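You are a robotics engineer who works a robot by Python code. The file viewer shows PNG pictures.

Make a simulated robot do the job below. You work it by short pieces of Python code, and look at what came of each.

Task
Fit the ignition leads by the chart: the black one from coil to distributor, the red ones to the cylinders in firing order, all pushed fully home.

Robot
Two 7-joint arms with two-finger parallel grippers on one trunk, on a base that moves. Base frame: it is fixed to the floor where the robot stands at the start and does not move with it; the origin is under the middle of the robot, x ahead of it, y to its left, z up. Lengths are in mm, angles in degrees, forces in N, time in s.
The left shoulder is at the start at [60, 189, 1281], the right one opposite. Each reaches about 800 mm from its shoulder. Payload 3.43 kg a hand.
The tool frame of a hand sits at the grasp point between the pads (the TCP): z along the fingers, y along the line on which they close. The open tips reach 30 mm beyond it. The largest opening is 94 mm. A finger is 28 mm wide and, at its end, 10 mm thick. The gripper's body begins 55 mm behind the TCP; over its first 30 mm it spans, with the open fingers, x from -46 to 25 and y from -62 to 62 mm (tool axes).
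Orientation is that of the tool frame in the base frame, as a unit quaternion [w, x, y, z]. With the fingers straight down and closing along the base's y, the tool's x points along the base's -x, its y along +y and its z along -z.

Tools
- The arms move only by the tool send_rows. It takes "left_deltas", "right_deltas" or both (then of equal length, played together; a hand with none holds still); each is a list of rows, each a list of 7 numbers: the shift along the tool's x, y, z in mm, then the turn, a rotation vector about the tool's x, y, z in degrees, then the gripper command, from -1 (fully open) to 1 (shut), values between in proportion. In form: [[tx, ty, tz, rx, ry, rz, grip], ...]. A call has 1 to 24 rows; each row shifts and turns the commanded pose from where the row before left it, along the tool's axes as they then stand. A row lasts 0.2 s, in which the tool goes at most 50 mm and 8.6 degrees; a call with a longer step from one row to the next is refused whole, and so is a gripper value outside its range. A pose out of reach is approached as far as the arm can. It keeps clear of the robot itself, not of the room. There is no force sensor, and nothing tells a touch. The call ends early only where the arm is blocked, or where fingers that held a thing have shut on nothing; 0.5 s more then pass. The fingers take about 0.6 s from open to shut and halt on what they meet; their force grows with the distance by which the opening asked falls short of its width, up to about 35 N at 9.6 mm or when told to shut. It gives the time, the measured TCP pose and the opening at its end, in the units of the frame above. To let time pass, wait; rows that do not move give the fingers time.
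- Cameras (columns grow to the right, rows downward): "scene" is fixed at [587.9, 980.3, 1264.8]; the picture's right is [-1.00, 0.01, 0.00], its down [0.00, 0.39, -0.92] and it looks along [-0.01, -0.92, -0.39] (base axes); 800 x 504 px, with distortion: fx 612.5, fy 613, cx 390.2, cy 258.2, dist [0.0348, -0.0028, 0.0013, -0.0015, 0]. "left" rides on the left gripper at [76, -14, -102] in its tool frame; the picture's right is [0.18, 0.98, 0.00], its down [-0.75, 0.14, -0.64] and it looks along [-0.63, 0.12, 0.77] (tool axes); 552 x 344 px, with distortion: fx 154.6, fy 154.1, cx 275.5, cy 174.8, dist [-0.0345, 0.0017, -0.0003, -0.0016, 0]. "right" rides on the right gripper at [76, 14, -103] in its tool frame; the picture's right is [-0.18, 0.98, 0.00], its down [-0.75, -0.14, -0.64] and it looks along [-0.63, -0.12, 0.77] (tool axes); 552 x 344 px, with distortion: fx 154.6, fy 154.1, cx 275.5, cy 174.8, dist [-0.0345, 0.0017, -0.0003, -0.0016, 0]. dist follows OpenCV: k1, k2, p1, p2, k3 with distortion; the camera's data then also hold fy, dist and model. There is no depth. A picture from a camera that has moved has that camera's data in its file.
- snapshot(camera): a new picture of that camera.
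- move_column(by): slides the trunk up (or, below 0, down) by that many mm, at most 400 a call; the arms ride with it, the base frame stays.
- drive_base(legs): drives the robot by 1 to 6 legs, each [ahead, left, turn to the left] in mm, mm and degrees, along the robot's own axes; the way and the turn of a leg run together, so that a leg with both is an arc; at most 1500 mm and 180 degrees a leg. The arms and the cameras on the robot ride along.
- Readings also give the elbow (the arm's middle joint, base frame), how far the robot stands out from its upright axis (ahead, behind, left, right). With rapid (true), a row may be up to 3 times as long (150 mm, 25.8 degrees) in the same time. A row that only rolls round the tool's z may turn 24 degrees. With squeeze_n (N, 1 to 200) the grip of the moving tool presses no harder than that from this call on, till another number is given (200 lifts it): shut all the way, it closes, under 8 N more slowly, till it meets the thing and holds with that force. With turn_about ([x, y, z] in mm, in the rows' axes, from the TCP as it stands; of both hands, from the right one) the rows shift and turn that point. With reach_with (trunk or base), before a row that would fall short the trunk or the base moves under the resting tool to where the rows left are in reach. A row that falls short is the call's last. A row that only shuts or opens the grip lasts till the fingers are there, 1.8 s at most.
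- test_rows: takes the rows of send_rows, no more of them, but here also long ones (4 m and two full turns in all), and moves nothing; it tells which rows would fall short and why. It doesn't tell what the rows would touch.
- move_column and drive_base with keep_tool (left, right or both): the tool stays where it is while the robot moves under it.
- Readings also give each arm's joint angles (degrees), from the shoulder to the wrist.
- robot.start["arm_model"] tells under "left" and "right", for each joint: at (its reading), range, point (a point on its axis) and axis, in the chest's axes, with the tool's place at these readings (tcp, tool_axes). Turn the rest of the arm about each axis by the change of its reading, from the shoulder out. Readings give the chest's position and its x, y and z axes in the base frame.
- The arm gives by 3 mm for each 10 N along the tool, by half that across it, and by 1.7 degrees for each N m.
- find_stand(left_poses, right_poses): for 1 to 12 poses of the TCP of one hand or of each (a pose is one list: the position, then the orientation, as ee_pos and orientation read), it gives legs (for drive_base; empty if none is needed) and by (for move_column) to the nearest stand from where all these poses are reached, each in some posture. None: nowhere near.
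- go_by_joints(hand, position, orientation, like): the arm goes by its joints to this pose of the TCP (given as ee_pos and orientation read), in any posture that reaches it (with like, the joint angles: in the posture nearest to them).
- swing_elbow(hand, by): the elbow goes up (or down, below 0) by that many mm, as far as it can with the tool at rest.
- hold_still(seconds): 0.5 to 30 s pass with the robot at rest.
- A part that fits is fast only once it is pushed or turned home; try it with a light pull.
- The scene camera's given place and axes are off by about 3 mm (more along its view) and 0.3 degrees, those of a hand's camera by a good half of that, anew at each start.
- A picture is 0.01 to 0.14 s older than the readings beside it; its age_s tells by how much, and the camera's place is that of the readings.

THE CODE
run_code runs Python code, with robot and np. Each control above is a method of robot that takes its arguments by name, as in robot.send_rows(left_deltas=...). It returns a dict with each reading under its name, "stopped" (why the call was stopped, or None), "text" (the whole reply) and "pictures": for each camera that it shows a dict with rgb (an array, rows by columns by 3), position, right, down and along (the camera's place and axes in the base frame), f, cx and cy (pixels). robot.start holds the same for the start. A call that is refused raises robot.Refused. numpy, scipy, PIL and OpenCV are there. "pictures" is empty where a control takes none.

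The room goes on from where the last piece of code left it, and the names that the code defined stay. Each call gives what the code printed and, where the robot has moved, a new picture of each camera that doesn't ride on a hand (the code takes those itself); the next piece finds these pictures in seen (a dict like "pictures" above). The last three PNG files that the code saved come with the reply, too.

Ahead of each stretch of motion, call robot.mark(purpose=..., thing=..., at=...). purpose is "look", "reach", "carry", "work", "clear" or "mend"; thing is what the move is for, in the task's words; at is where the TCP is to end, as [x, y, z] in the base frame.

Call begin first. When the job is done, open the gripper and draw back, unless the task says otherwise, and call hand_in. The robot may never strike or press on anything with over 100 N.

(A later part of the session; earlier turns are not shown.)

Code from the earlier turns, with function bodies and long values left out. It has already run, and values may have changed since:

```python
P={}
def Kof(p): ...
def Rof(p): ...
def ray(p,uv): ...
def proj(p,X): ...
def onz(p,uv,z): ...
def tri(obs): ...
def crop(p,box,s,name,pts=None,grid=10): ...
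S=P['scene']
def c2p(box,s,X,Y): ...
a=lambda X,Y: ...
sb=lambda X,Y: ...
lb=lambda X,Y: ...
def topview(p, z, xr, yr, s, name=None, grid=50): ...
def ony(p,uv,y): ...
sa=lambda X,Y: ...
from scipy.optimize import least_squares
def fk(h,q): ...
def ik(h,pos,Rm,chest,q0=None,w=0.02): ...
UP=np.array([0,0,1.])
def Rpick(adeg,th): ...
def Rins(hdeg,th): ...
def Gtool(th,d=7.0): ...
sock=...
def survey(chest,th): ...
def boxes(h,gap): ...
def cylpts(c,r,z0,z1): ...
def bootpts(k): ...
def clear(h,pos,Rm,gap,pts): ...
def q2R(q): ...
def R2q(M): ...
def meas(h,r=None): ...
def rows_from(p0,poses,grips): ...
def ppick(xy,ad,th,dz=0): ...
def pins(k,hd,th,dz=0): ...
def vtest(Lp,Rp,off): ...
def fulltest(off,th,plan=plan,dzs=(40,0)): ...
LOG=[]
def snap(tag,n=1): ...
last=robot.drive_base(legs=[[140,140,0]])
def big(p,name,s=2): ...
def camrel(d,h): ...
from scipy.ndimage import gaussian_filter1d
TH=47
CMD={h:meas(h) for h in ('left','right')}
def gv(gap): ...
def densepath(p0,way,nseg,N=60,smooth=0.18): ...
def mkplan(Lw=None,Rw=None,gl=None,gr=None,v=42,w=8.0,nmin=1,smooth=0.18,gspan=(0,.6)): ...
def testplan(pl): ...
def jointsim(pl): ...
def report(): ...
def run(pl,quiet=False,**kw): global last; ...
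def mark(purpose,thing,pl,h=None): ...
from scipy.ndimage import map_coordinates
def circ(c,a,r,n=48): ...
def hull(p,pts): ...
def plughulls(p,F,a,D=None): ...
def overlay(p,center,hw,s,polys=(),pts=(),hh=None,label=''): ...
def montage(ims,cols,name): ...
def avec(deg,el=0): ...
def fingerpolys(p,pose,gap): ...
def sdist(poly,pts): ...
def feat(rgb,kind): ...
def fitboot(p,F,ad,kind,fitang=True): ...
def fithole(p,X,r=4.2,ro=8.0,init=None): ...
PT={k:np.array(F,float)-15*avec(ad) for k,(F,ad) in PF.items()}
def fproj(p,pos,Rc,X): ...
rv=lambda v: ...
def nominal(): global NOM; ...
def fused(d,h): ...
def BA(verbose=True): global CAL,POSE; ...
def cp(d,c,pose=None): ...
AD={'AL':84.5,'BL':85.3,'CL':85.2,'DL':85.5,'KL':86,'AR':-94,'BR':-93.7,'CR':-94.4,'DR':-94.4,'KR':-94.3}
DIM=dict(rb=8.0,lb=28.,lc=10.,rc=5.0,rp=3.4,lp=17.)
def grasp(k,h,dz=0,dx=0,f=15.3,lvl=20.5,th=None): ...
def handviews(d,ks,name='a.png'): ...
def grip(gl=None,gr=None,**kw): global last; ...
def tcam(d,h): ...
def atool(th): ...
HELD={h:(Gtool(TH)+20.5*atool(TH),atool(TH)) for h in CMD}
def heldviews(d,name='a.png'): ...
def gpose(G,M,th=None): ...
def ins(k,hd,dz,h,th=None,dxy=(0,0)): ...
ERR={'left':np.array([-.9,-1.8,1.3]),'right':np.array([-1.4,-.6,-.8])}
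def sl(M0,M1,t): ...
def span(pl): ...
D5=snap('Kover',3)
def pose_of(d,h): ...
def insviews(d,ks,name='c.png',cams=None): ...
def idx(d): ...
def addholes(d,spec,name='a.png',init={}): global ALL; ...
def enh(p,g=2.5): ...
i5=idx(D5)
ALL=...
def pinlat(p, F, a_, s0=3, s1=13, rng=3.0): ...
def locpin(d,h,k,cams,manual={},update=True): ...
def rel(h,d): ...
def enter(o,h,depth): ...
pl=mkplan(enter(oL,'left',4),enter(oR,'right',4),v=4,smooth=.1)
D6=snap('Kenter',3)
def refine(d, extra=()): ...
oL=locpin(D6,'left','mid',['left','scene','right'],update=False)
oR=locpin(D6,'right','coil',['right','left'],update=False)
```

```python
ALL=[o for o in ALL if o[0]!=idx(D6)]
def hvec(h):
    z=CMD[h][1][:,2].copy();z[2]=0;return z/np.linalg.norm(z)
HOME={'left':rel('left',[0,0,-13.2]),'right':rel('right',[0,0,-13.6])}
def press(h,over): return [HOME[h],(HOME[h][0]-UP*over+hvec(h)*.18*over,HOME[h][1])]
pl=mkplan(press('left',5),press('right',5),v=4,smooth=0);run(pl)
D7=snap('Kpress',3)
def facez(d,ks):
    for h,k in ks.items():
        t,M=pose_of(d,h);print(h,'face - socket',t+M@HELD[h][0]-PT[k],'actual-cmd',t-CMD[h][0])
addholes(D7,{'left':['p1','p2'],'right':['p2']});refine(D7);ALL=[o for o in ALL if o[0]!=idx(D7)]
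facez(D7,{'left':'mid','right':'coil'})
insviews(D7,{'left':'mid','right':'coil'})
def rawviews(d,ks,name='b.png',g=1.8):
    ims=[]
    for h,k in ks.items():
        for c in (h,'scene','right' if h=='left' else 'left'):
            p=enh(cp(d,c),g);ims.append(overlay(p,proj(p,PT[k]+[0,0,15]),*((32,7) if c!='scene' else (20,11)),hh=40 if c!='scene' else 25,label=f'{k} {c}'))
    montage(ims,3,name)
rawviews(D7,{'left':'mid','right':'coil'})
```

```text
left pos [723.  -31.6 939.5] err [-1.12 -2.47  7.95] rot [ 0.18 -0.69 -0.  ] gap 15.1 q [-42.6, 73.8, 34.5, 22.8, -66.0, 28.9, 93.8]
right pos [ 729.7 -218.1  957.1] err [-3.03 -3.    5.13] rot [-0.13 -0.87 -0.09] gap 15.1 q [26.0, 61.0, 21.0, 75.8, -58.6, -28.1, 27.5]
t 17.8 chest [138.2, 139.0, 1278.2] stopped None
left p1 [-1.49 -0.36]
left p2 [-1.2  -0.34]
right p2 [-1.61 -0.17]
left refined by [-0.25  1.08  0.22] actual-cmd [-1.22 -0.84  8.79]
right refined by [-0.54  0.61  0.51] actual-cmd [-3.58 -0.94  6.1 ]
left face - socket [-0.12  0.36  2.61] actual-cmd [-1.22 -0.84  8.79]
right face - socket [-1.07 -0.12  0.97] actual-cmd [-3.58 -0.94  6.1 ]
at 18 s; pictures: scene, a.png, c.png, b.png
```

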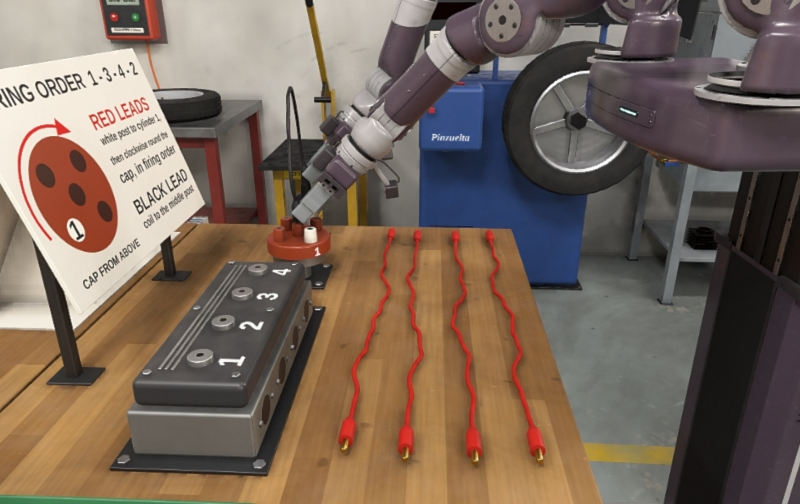

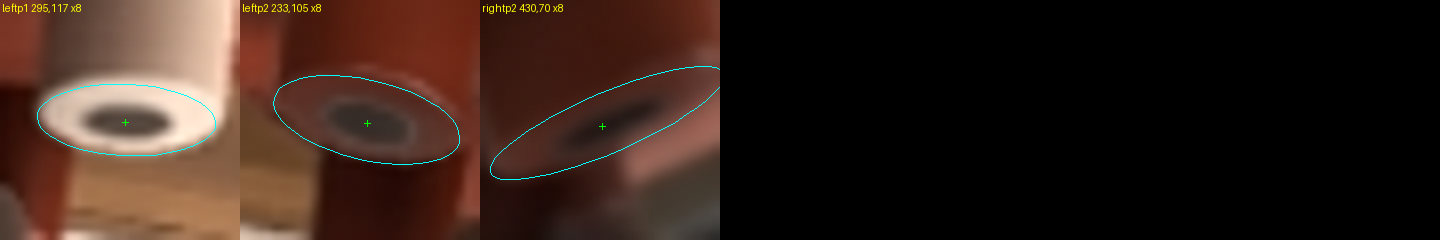

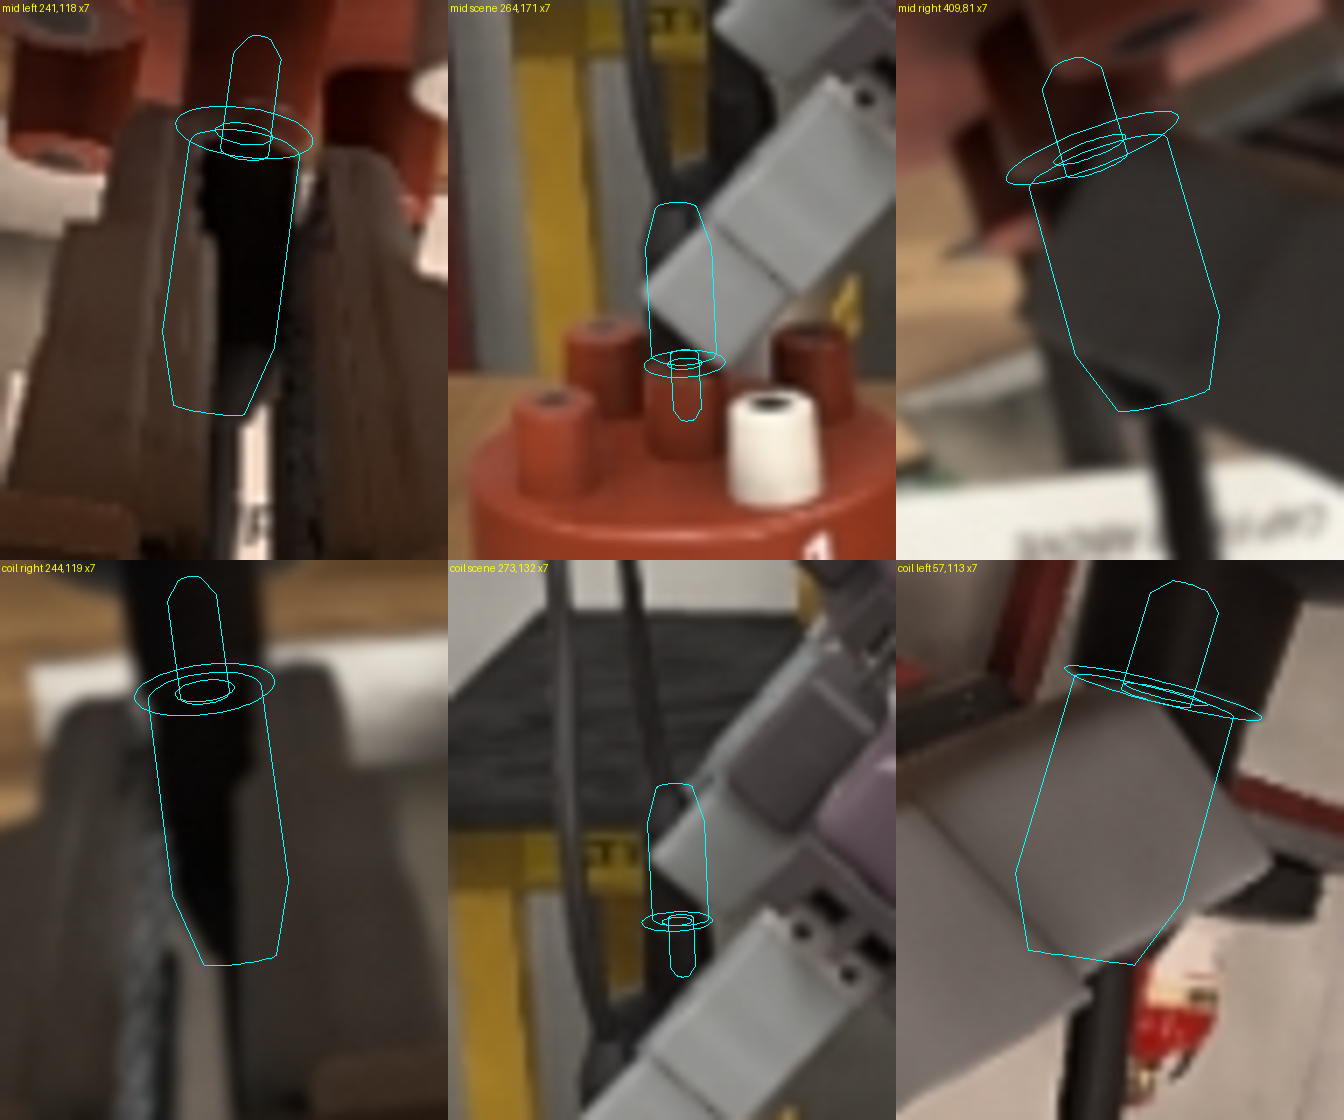

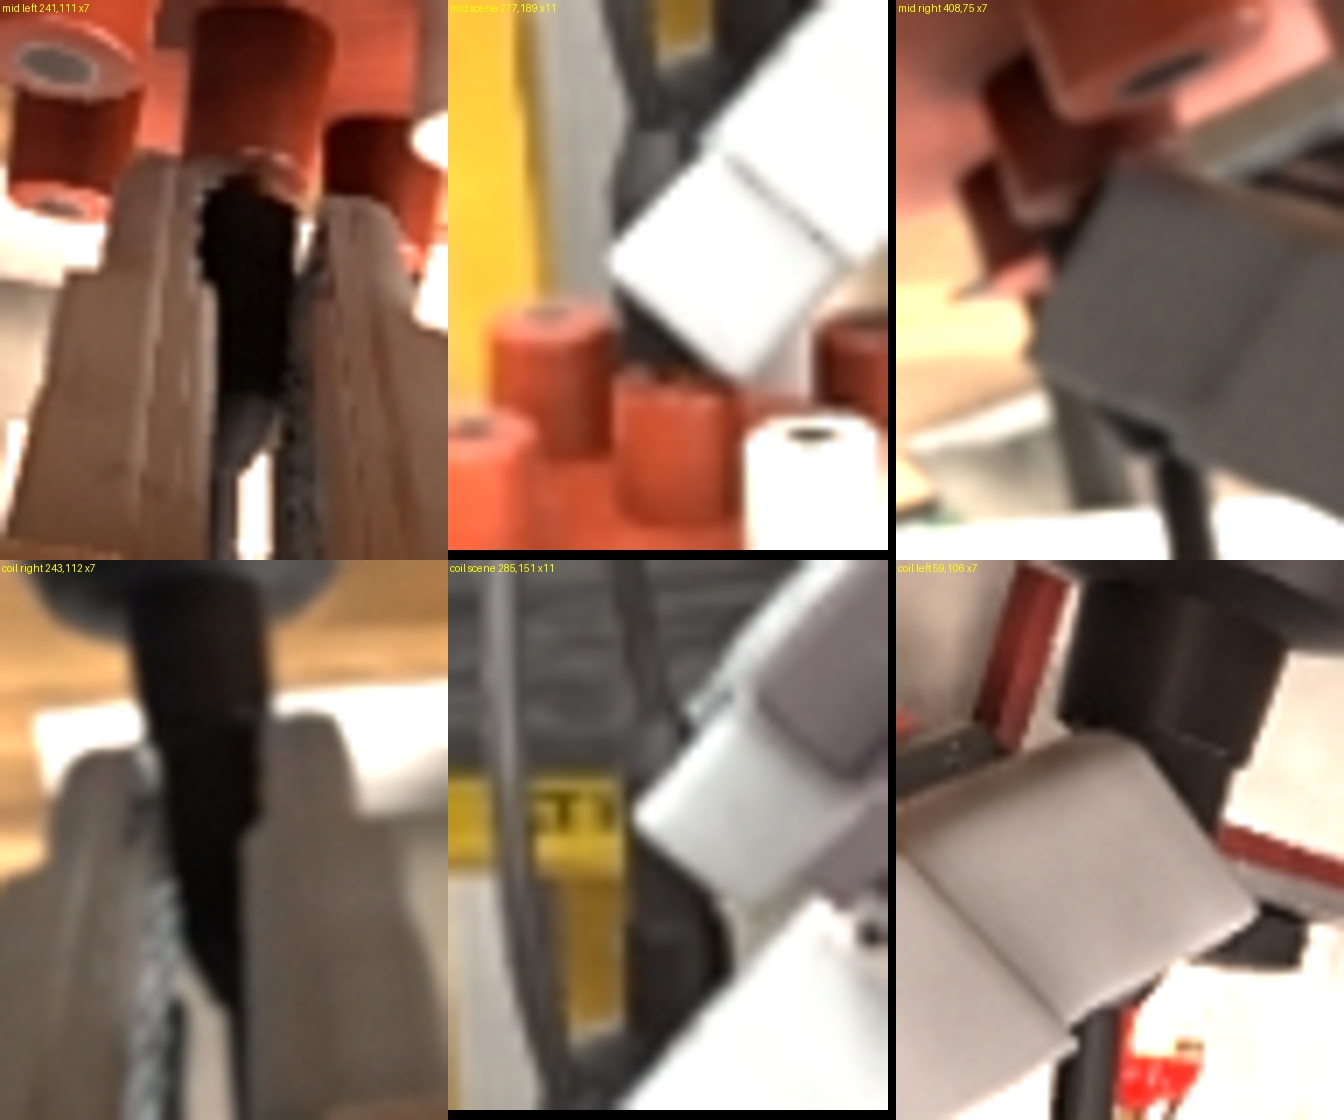

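```python
pl=mkplan([press('left',10.5)[1]],[press('right',7.5)[1]],v=4,smooth=0);run(pl)
D8=snap('Kpress2',3)
addholes(D8,{'left':['p1','p2'],'right':['p2']});refine(D8);ALL=[o for o in ALL if o[0]!=idx(D8)]
facez(D8,{'left':'mid','right':'coil'})
insviews(D8,{'left':'mid','right':'coil'});rawviews(D8,{'left':'mid','right':'coil'})
```

```text
left pos [722.1 -30.3 936. ] err [-3.01 -1.11  9.95] rot [ 0.29 -0.7   0.04] gap 15.1 q [-42.5, 75.4, 33.3, 22.3, -65.6, 29.0, 93.3]
right pos [ 729.6 -218.2  957. ] err [-3.58 -3.18  7.53] rot [-0.13 -0.87 -0.09] gap 15.1 q [26.0, 61.2, 20.9, 75.6, -58.8, -28.2, 27.7]
t 18.5 chest [137.2, 139.8, 1277.3] stopped None
left p1 [ 0.34 -0.18]
left p2 [ 0.13 -0.48]
right p2 [-1.3  -0.69]
left refined by [ 0.27 -0.13  0.19] actual-cmd [-2.63 -0.85 10.18]
right refined by [-0.3   0.53  0.76] actual-cmd [-4.03 -1.18  8.6 ]
left face - socket [-0.54  0.33 -1.5 ] actual-cmd [-2.63 -0.85 10.18]
right face - socket [-1.06 -0.25  0.98] actual-cmd [-4.03 -1.18  8.6 ]
at 19 s; pictures: scene, a.png, c.png, b.png
```

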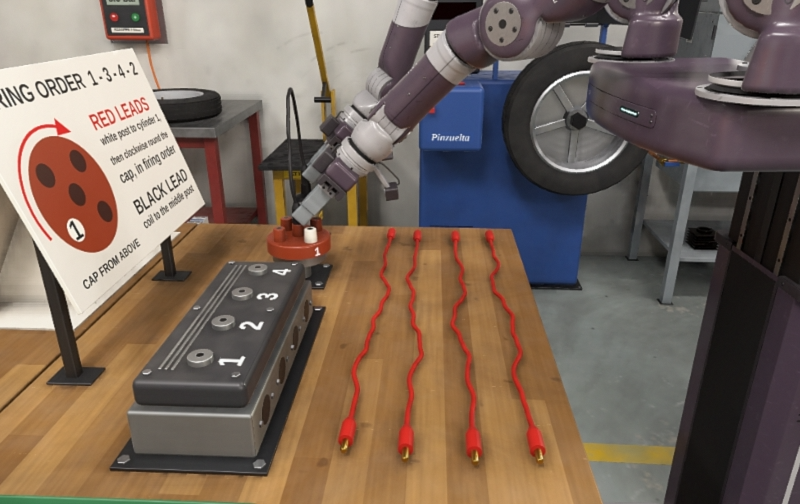

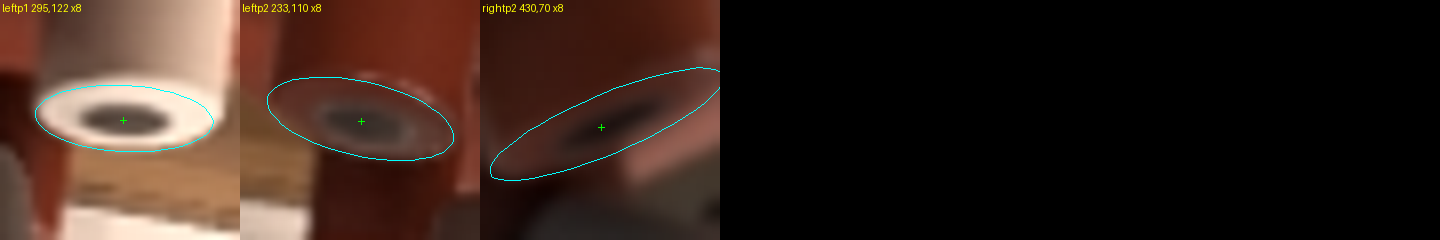

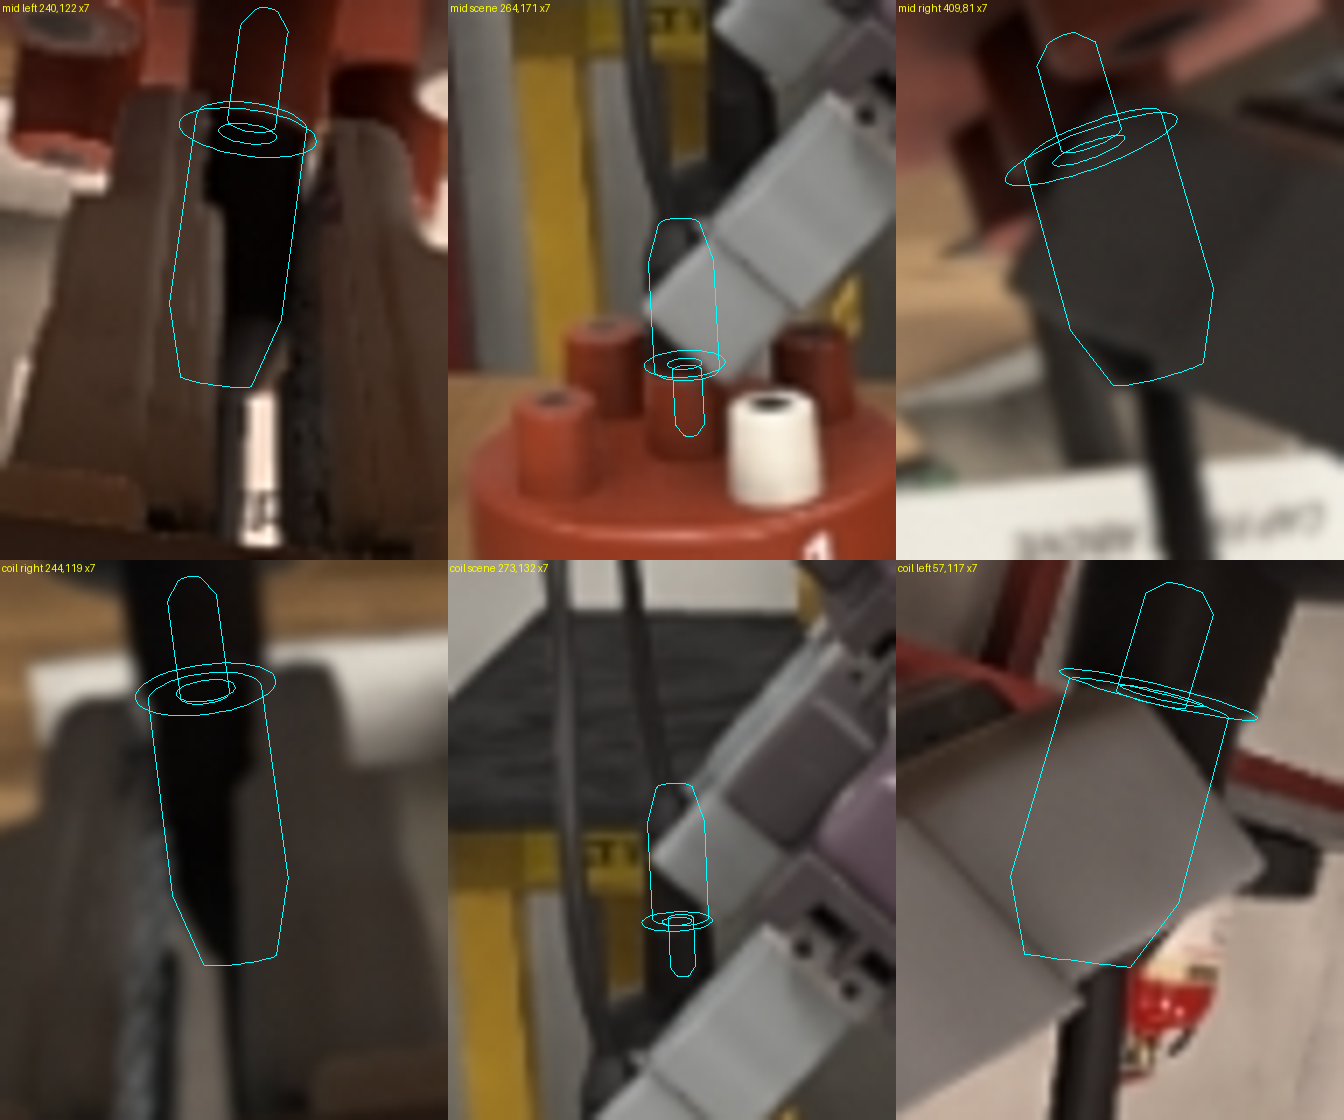

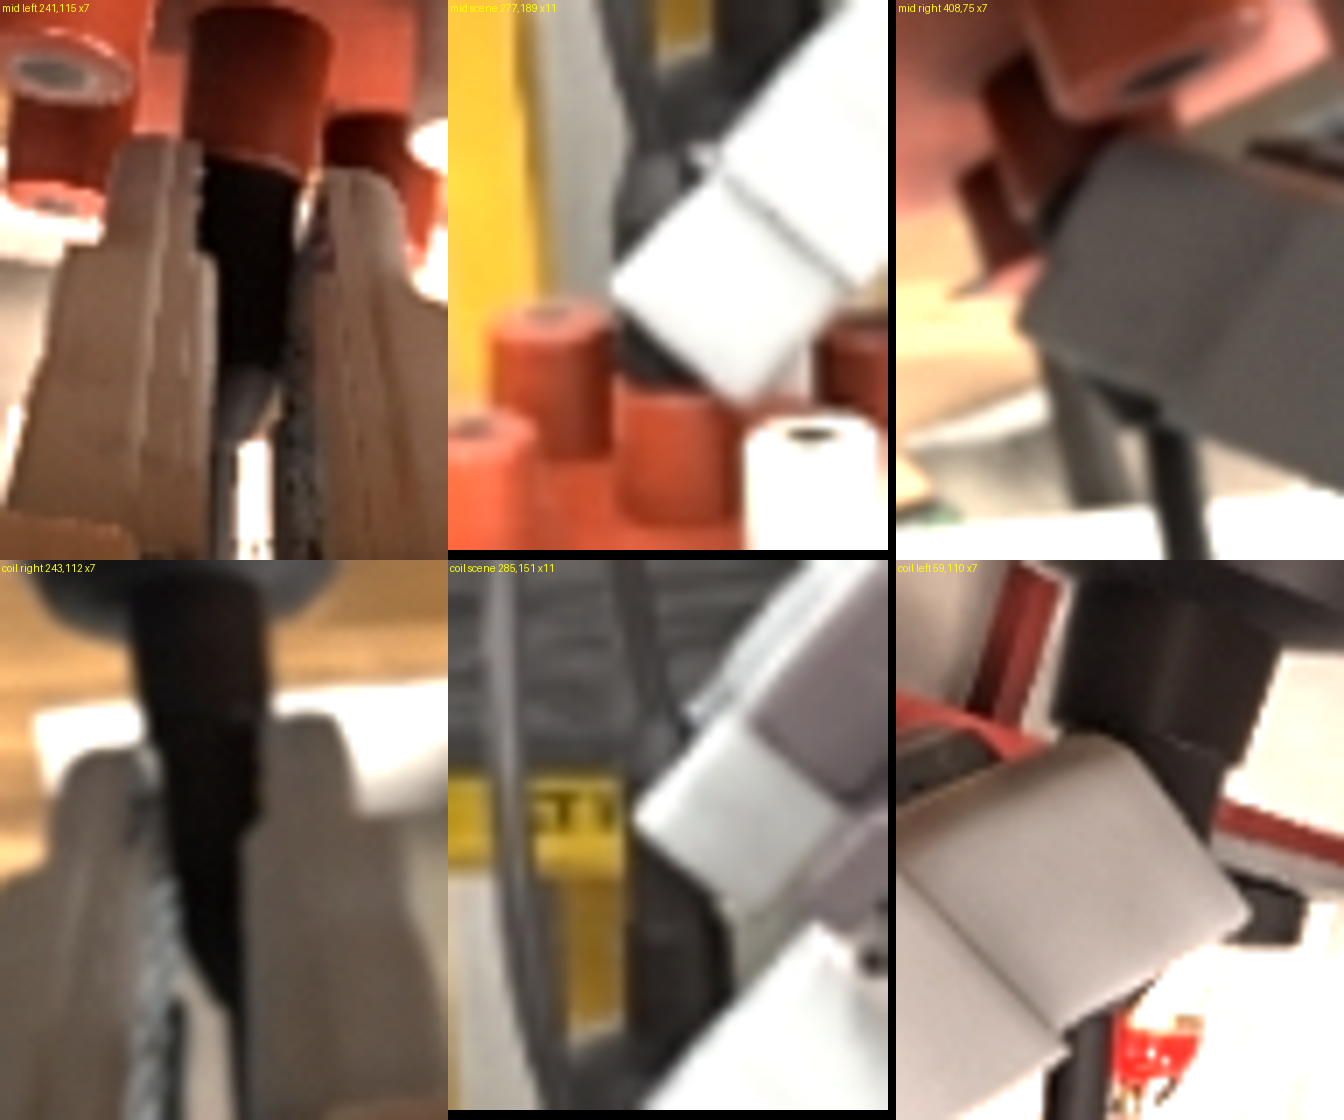

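```python
pl=mkplan([(HOME['left'][0]+UP*(-1.6+2.2),HOME['left'][1])],[(HOME['right'][0]+UP*(0.5+2.2),HOME['right'][1])],v=7,smooth=0);run(pl)
D9=snap('Kpull',3)
addholes(D9,{'left':['p1','p2'],'right':['p2']});refine(D9);ALL=[o for o in ALL if o[0]!=idx(D9)]
facez(D9,{'left':'mid','right':'coil'})
rawviews(D9,{'left':'mid','right':'coil'})
```

```text
left pos [722.9 -29.8 935.3] err [-0.32 -0.71 -1.85] rot [ 0.35  0.28 -0.07] gap 15.1 q [-42.4, 72.9, 35.1, 23.7, -65.2, 28.4, 93.2]
right pos [ 730.7 -216.4  957.9] err [-1.15 -1.15 -1.77] rot [-0.06  0.27  0.1 ] gap 15.1 q [25.8, 59.9, 20.9, 76.9, -59.3, -27.6, 28.2]
t 19.7 chest [141.9, 136.9, 1276.9] stopped None
left p1 [-0.26 -1.08]
left p2 [-0.12 -1.12]
right p2 [-1.37 -0.45]
left refined by [0.12 0.26 0.84] actual-cmd [ 0.31 -1.09 -0.77]
right refined by [-0.38  0.55  0.63] actual-cmd [-1.83 -0.78 -1.37]
left face - socket [-0.06  0.21 -1.74] actual-cmd [ 0.31 -1.09 -0.77]
right face - socket [-0.78 -0.02  0.82] actual-cmd [-1.83 -0.78 -1.37]
at 20 s; pictures: scene, a.png, b.png
```

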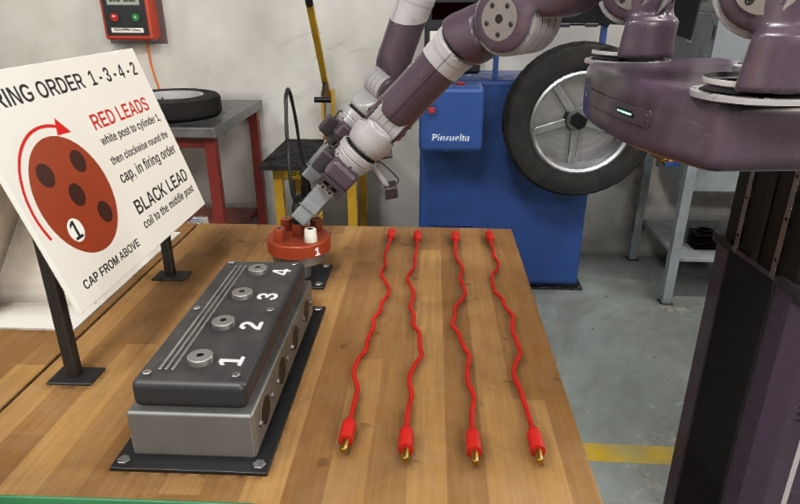

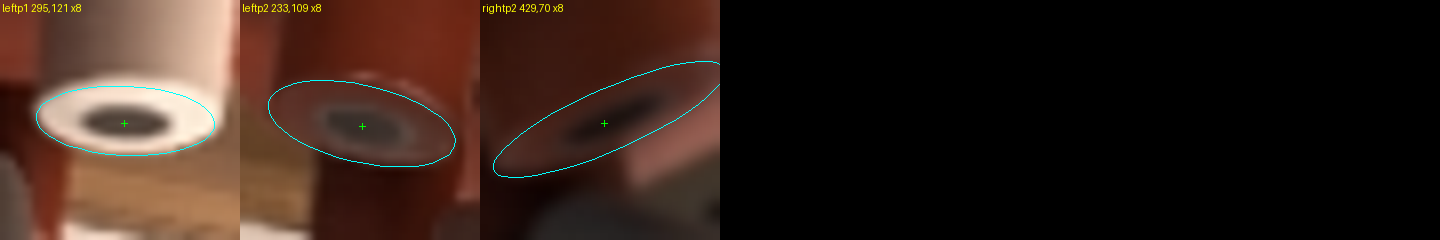

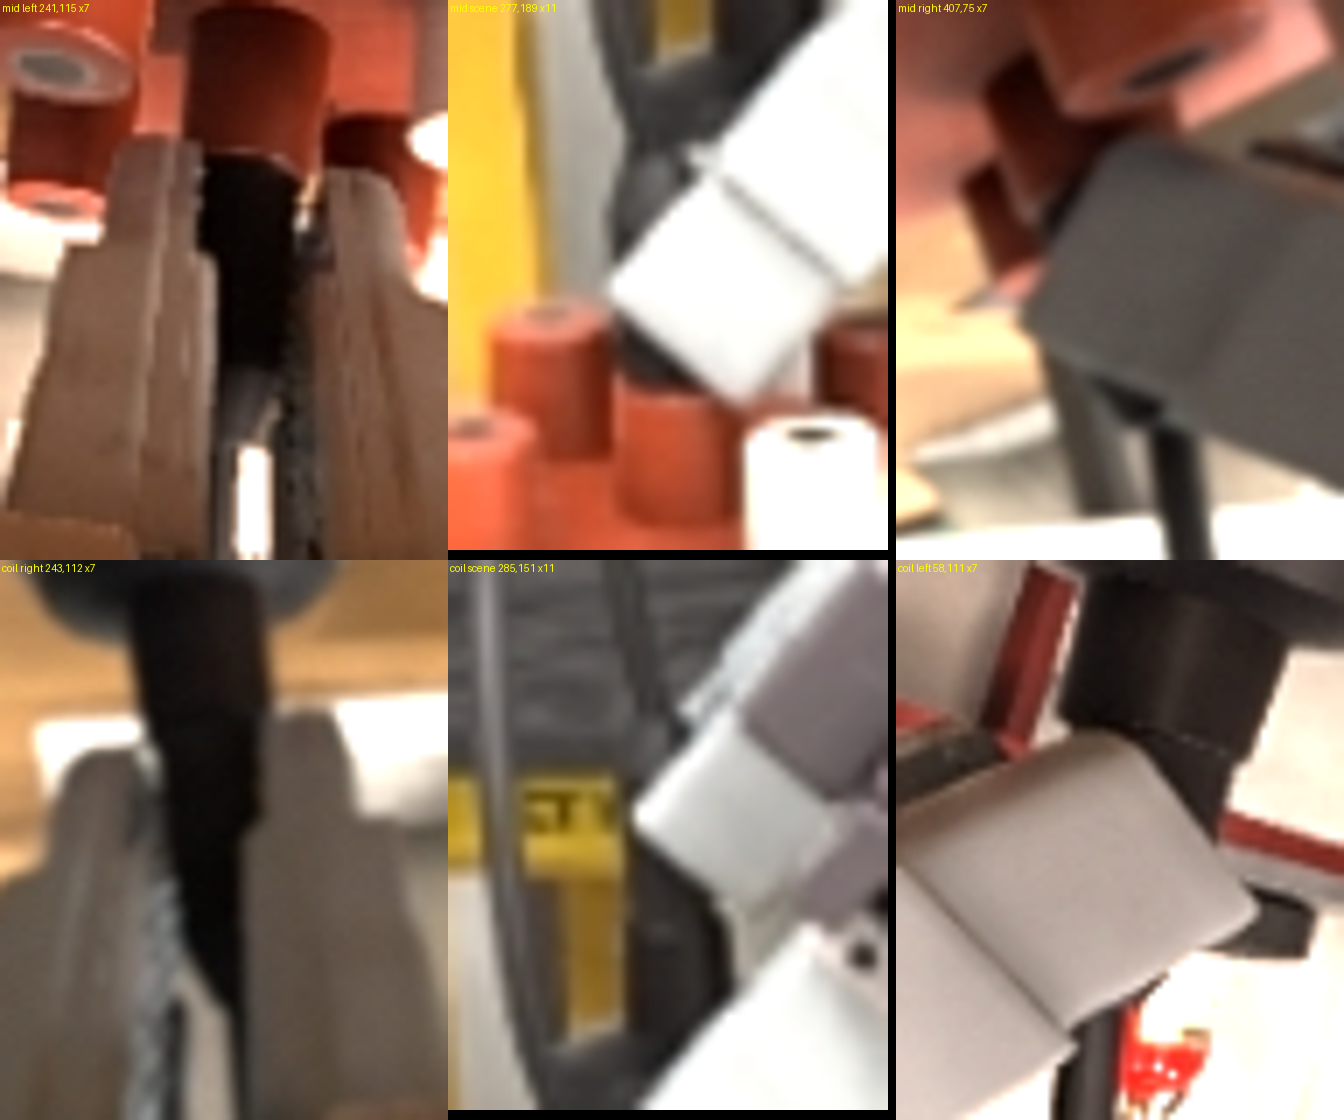

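```python
for k in sock: sock[k]=tuple(PT[k])
def boxpts(c,hx,hy,z0,z1,ang):
    xs=np.linspace(-hx,hx,15);ys=np.linspace(-hy,hy,35);zs=np.linspace(z0,z1,10)
    p=[[x,y,z1] for x in xs for y in ys]+[[-hx,y,z] for y in ys for z in zs]+[[x,s*hy,z] for x in xs for z in zs for s in (1,-1)]
    return np.array(p)@rv([0,0,ang]).T+[c[0],c[1],0]
OBST={'engine':boxpts((788,275),68,165,800,897,-4.1),'cap':np.vstack([cylpts(sock['mid'],56,850,882)]+[cylpts(sock[o],10,880,905) for o in ('mid','p1','p2','p3','p4')]),'coil':np.vstack([cylpts(sock['coil'],27,800,895)[::3],cylpts(sock['coil'],9,895,924)]),
 'mid':bootpts('mid'),'coilplug':bootpts('coil')}
def pathclear(pl,skip=()):
    for h,(ps,gs) in pl.items():
        out=[]
        for (p,M),g in zip(ps,gs):
            d={k:clear(h,p+ERR[h],M,max(15,(1-g)*47),v) for k,v in OBST.items() if k not in skip};k=min(d,key=d.get);out.append(f'{k[:3]}{d[k]:.0f}')
        print(h,' '.join(out))
def back(h,d,up=0): return CMD[h][0]-CMD[h][1][:,2]*d+UP*up,CMD[h][1]
ERR={'left':np.array([-.6,-1.3,1.3]),'right':np.array([-1.4,-.8,-.6])}
def toplug(L,hz=30,bias=3):
    gl,gr=grasp(L+'L','left',hz),grasp(L+'R','right',hz);W={}
    for h,g in (('left',gl),('right',gr)):
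        b=back(h,50);m=(b[0]*.4+g[0]*.6);m[2]=max(b[0][2]-25,950);m[0]=min(m[0],620)
        W[h]=[b,(m,rv([0,bias if h=='right' else 0,0])@sl(b[1],g[1],.6)),g]
    return W
GR={'left':gv(26),'right':gv(26)}
W=toplug('A');pl=mkplan(W['left'],W['right'],gv(32),gv(32),smooth=.22,gspan=(.3,.4));print(testplan(pl));jointsim(pl);pathclear(pl)
```

```text
(18, 'right hand would fall short: row 8, 9, 10, 11, 12, 13, 14, 15, 16, 17, 18 (row 8: joint 5 at its end (1 is at the shoulder); short by 6.0 mm and 6.0 degrees; the last pose is in reach with the trunk moved by -200.0 mm; with reach_with the robot looks for a place from which the rows are in reach)')
left J5 [-68. -69. -67. -64. -60. -55. -51. -48. -47. -47. -48. -50. -53. -56.
 -59. -63. -67. -68.] 
 J6 [28. 27. 24. 22. 21. 21. 22. 24. 26. 29. 32. 35. 38. 41. 45. 48. 50. 51.] 
 end [-11.  79.  21.  61. -68.  51. -25.   0.] maxerr 0.0
right J5 [ -59.  -61.  -67.  -75.  -84. -101. -152. -164. -164.  -52.  -58.  -64.
  -69.  -73.  -75.  -78.  -79.  -80.] 
 J6 [-28. -26. -21. -16. -11.  -7.  -4.  -4.  -2.  16.  21.  25.  30.  34.
  38.  43.  46.  48.] 
 end [  1.  90.  -8.  90. -80.  48. -11.   0.] maxerr 28.6
left mid6 mid25 mid41 cap47 eng58 eng54 eng54 eng56 eng58 eng61 eng62 eng63 eng64 eng61 eng50 eng40 eng40 eng40
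right coi7 coi26 coi35 coi42 coi49 coi55 coi62 coi70 coi78 coi84 coi86 coi85 coi84 coi87 coi87 coi87 cap85 cap81
at 20 s; pictures: scene
```

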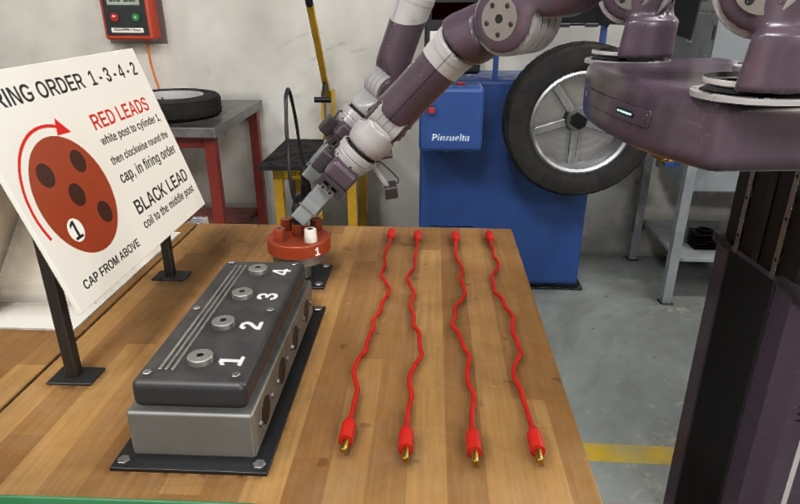

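```python
def simq(pl,h):
    q=np.array(last[h+'_joint angles']);Q=[np.r_[q,0]]
    for p,M in pl[h][0]: q,e=ik(h,p,M,np.array(last['chest position']),q);Q.append(np.r_[q,e])
    return np.array(Q)
for bias in (-10,-7,-4,-2,0,6,10):
    W=toplug('A',bias=bias);pl=mkplan(W['left'],W['right'],gv(32),gv(32),smooth=.22,gspan=(.3,.4));Q=simq(pl,'right');print(bias,Q[:,4].round(0),Q[:,7].max().round(1),testplan(pl)[1][:60])
```

```text
-10 [-59. -59. -59. -60. -60. -59. -58. -58. -60. -64. -68. -71. -72. -73.
 -73. -72. -72. -72. -72.] 0.0 every row is in reach
-7 [-59. -59. -60. -62. -63. -64. -65. -65. -68. -71. -73. -75. -76. -76.
 -76. -76. -76. -75. -75.] 0.0 every row is in reach
-4 [-59. -59. -60. -63. -66. -69. -72. -75. -76. -77. -78. -78. -79. -79.
 -79. -79. -79. -78. -78.] 0.0 every row is in reach
-2 [-59. -59. -61. -64. -69. -73. -78. -84. -70. -71. -73. -75. -77. -78.
 -79. -79. -79. -79. -80.] 0.2 every row is in reach
0 [ -59.  -59.  -61.  -66.  -71.  -77.  -86. -111.  -40.  -56.  -63.  -68.
  -71.  -74.  -76.  -78.  -79.  -79.  -80.] 0.4 right hand would fall short: row 8, 9, 10, 11, 12, 13, 14, 1
6 [ -59.  -59.  -62.  -69.  -78.  -92. -119. -164. -164. -164. -164.  -51.
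  -58.  -64.  -69.  -73.  -77.  -79.  -80.] 49.4 right hand would fall short: row 8, 9, 10, 11, 12, 13, 14, 1
10 [ -59.  -59.  -63.  -72.  -84. -103. -138. -164. -164. -164. -164.  -44.
  -51.  -58.  -65.  -71.  -75.  -78.  -80.] 56.7 right hand would fall short: row 8, 9, 10, 11, 12, 13, 14, 1
at 20 s; pictures: scene
```

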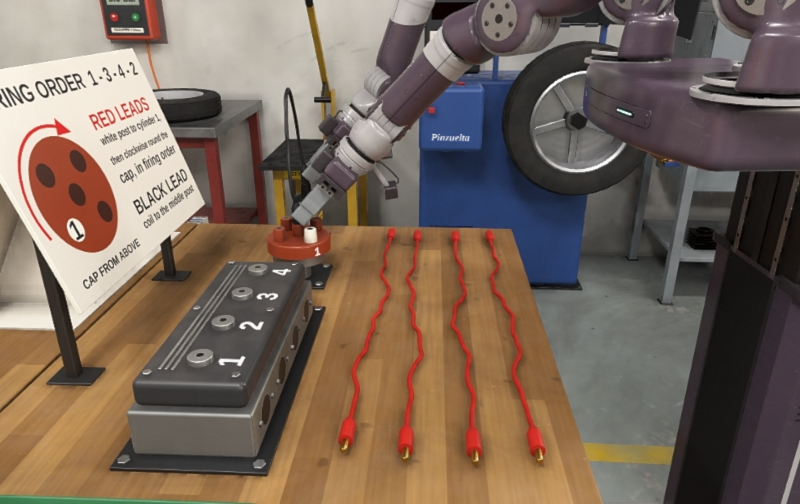

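```python
def release(thing,gl=26,gr=26):
    robot.mark(purpose='clear',thing=thing,at=[round(float(x),1) for x in CMD['left'][0]]);grip(gv(gl),gv(gr))
W=toplug('A',bias=-7);pl=mkplan(W['left'],W['right'],gv(32),gv(32),smooth=.22,gspan=(.3,.4));pathclear(pl)
release('black lead')
mark('reach','red lead for cylinder 1',pl);run(pl)
D10=snap('Ahover',3)
def addplugs(d,spec):
    global ALL
    i=idx(d);ALL=[o for o in ALL if o[0]!=i];ims=[]
    for h,ks in spec.items():
        p=cp(d,h)
        for k in ks:
            r=fitboot(p,PT[k]+15*avec(AD[k]),AD[k],'red')
            if r is None: continue
            ALL.append((i,h,k,r[0],.3,-.5*avec(AD[k])));print(h,k,r[0]-proj(p,PT[k]-.5*avec(AD[k])),round(r[1],1))
    refine(d)
    for h,ks in spec.items():
        p=cp(d,h)
        for k in ks: a_=avec(AD[k]);F=PT[k]+15*a_;ims.append(overlay(p,proj(p,F-a_*10),20,8,plughulls(p,F,a_),hh=32,label=k))
    montage(ims,max(3,len(ims)//2),'c.png')
addplugs(D10,{'left':['AL','CL','DL'],'right':['AR','CR','DR']})
big(D10['left'],'a.png');big(D10['right'],'b.png')
```

```text
left mid6 mid25 cap42 cap47 eng58 eng54 eng54 eng56 eng58 eng61 eng62 eng63 eng64 eng61 eng50 eng40 eng40 eng40
right coi7 coi26 coi35 coi42 coi49 coi55 coi61 coi68 coi76 coi84 coi85 coi86 coi89 coi92 coi91 coi89 cap86 cap81
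left pos [723.1 -29.3 937.7] err [-0.12 -0.21  0.55] rot [-0.23  0.04 -0.17] gap 26.3 q [-42.4, 71.9, 36.5, 23.2, -66.3, 28.1, 94.4]
right pos [ 730.3 -215.4  960.3] err [-1.55 -0.15  0.63] rot [-0.04  0.12  0.1 ] gap 26.0 q [25.8, 60.1, 20.6, 76.9, -59.9, -27.4, 28.9]
t 21.3 chest [144.3, 137.7, 1277.0] stopped None
left pos [636.  394.9 863.1] err [1.3  0.88 1.94] rot [-0.04 -0.    0.02] gap 31.9 q [-11.3, 77.6, 23.0, 60.0, -67.9, 51.7, -24.7]
right pos [ 582.7 -210.3  863.3] err [-0.84 -0.64  0.25] rot [ 0.13 -0.33 -0.01] gap 32.0 q [1.7, 69.4, 35.6, 61.2, -75.7, 48.9, -17.8]
t 26.0 chest [142.2, 139.3, 1276.8] stopped None
left AL [ 0.74 -1.83] 85.2
left CL [ 0.72 -1.2 ] 86.8
left DL [ 0.71 -1.11] 87.0
right AR [-0.   -0.33] -95.5
right CR [ 0.21 -0.3 ] -94.6
right DR [ 0.25 -0.46] -94.0
left refined by [-0.62 -1.5  -0.15] actual-cmd [ 0.08 -0.77  1.65]
right refined by [ 0.11  0.28 -0.23] actual-cmd [-1.2  -0.56 -0.14]
at 26 s; pictures: scene, c.png, a.png, b.png
```

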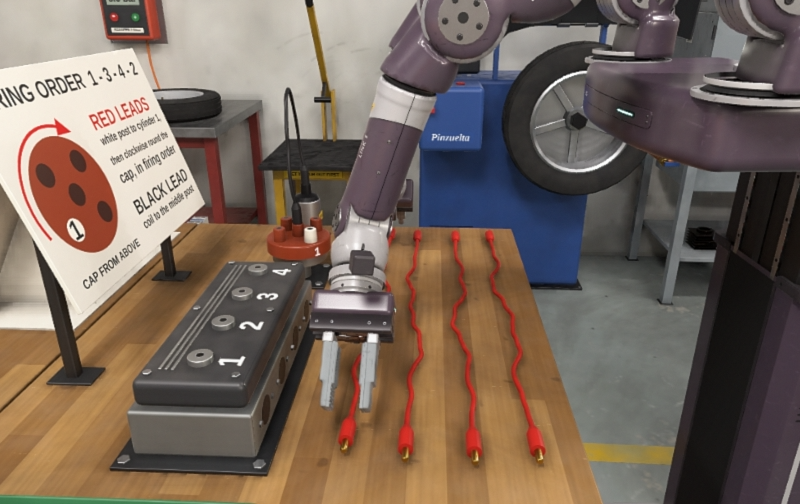

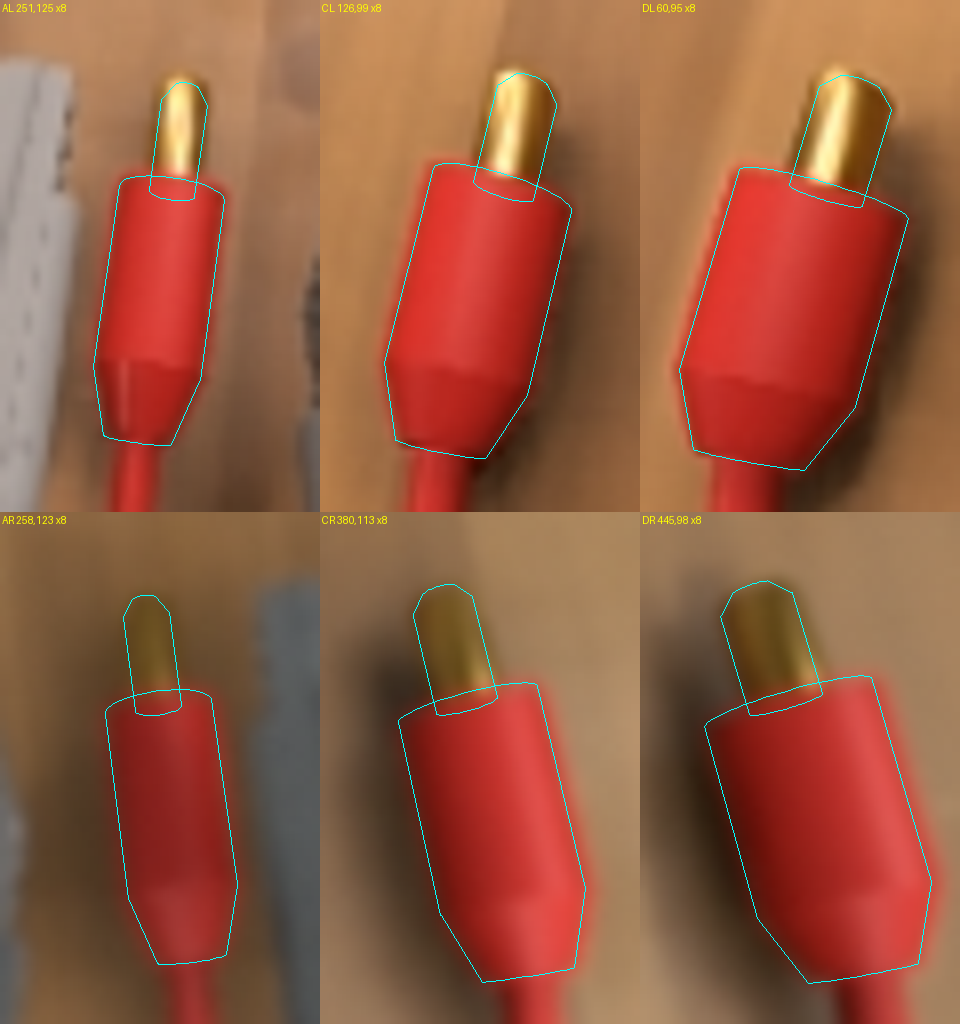

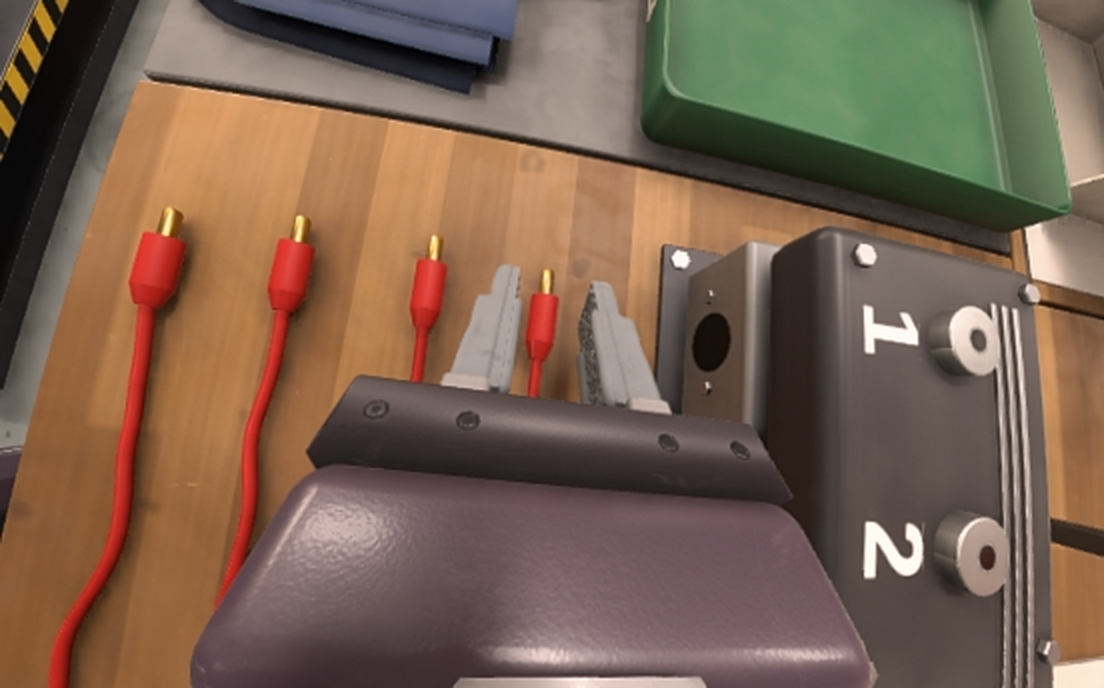

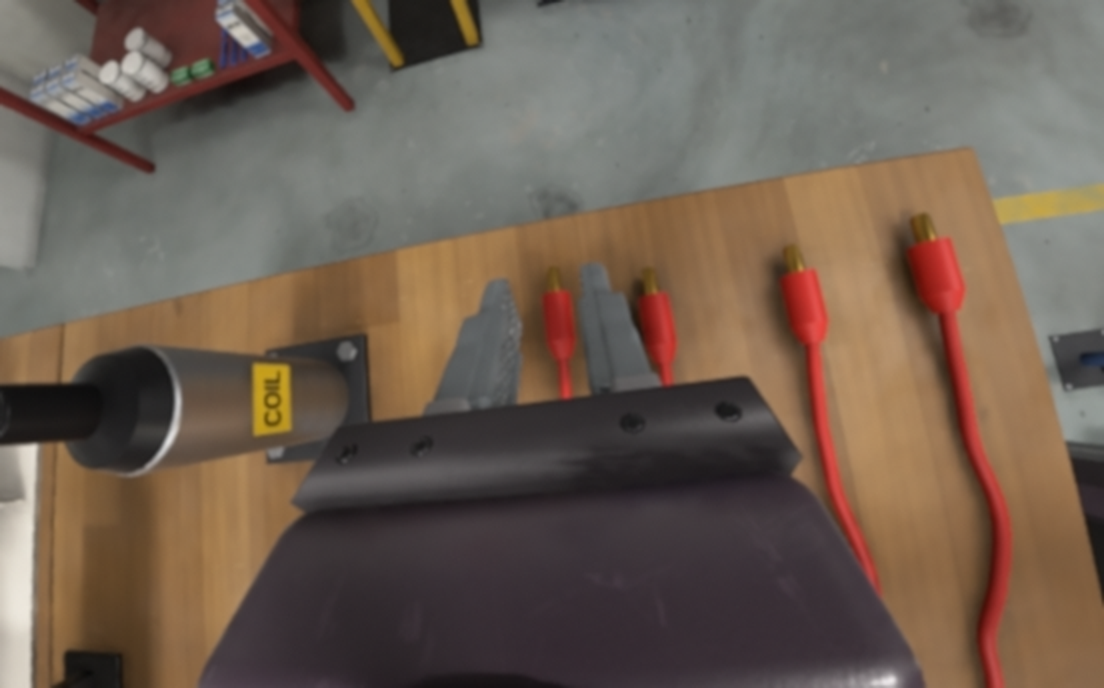

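```python
i10=idx(D10);p=cp(D10,'left')
for k in ('c1','c2'):
    uv=fithole(p,PT[k],ro=8);print(k,uv-proj(p,PT[k]));ALL.append((i10,'left',k,uv,.3,np.zeros(3)))
BA(False);print({k:PT[k] for k in ('c1','c2','c3','c4','p1','AL','AR')})
def seterr(d):
    for h in CMD: ERR[h]=pose_of(d,h)[0]-CMD[h][0]
    print('ERR',ERR)
seterr(D10);AD['AL']=85.2;AD['AR']=-94.6
def pick(L,thing):
    pl=mkplan([grasp(L+'L','left',0,f=15.2,lvl=21)],[grasp(L+'R','right',0,f=15.2)],v=12)
    for h in pl: pl[h][0].append(pl[h][0][-1]);pl[h][1].append(pl[h][1][-1])
    t=testplan(pl);print(t);assert t[1].startswith('every')
    mark('reach',thing,pl);ok=run(pl)
    if ok: grip(1,1)
    d=snap(L+'grip',3)
    HELD['left']=(Gtool(TH)+21*atool(TH),atool(TH));HELD['right']=(Gtool(TH)+20.5*atool(TH),atool(TH));heldviews(d);return d
D11=pick('A','red lead for cylinder 1')
```

```text
c1 [ 0.59 -0.05]
c2 [ 0.97 -0.05]
{'c1': array([796.93, 394.93, 903.71]), 'c2': array([791.18, 315.18, 903.72]), 'c3': array([785.43, 235.42, 903.72]), 'c4': array([779.67, 155.65, 903.72]), 'p1': array([721.14,  -3.37, 905.11]), 'AL': array([636.12, 410.79, 808.53]), 'AR': array([ 581.13, -228.15,  808.51])}
ERR {'left': array([ 0.25, -0.33,  1.53]), 'right': array([-0.96, -0.7 , -0.17])}
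(6, 'every row is in reach')
left pos [633.8 392.8 832.6] err [-0.55 -0.19  1.8 ] rot [-0.    0.13 -0.18] gap 31.9 q [-11.5, 85.1, 20.6, 54.0, -66.5, 52.4, -25.8]
right pos [ 585.3 -211.   832.8] err [ 1.79 -1.19  0.31] rot [-0.04 -0.19  0.09] gap 32.0 q [1.8, 76.8, 33.1, 55.6, -74.6, 49.2, -18.8]
t 27.5 chest [142.2, 139.4, 1276.8] stopped None
left pos [634.  393.9 833.3] err [-0.35  0.91  2.5 ] rot [-0.03  0.25 -0.04] gap 15.2 q [-11.4, 85.0, 20.7, 54.0, -66.6, 52.4, -25.9]
right pos [ 583.4 -209.3  831.7] err [-0.11  0.51 -0.79] rot [ 0.03 -0.12  0.06] gap 15.3 q [1.7, 76.9, 33.0, 55.6, -74.4, 49.3, -19.0]
t 28.1 chest [142.2, 139.4, 1276.8] stopped None
at 28 s; pictures: scene, a.png
```

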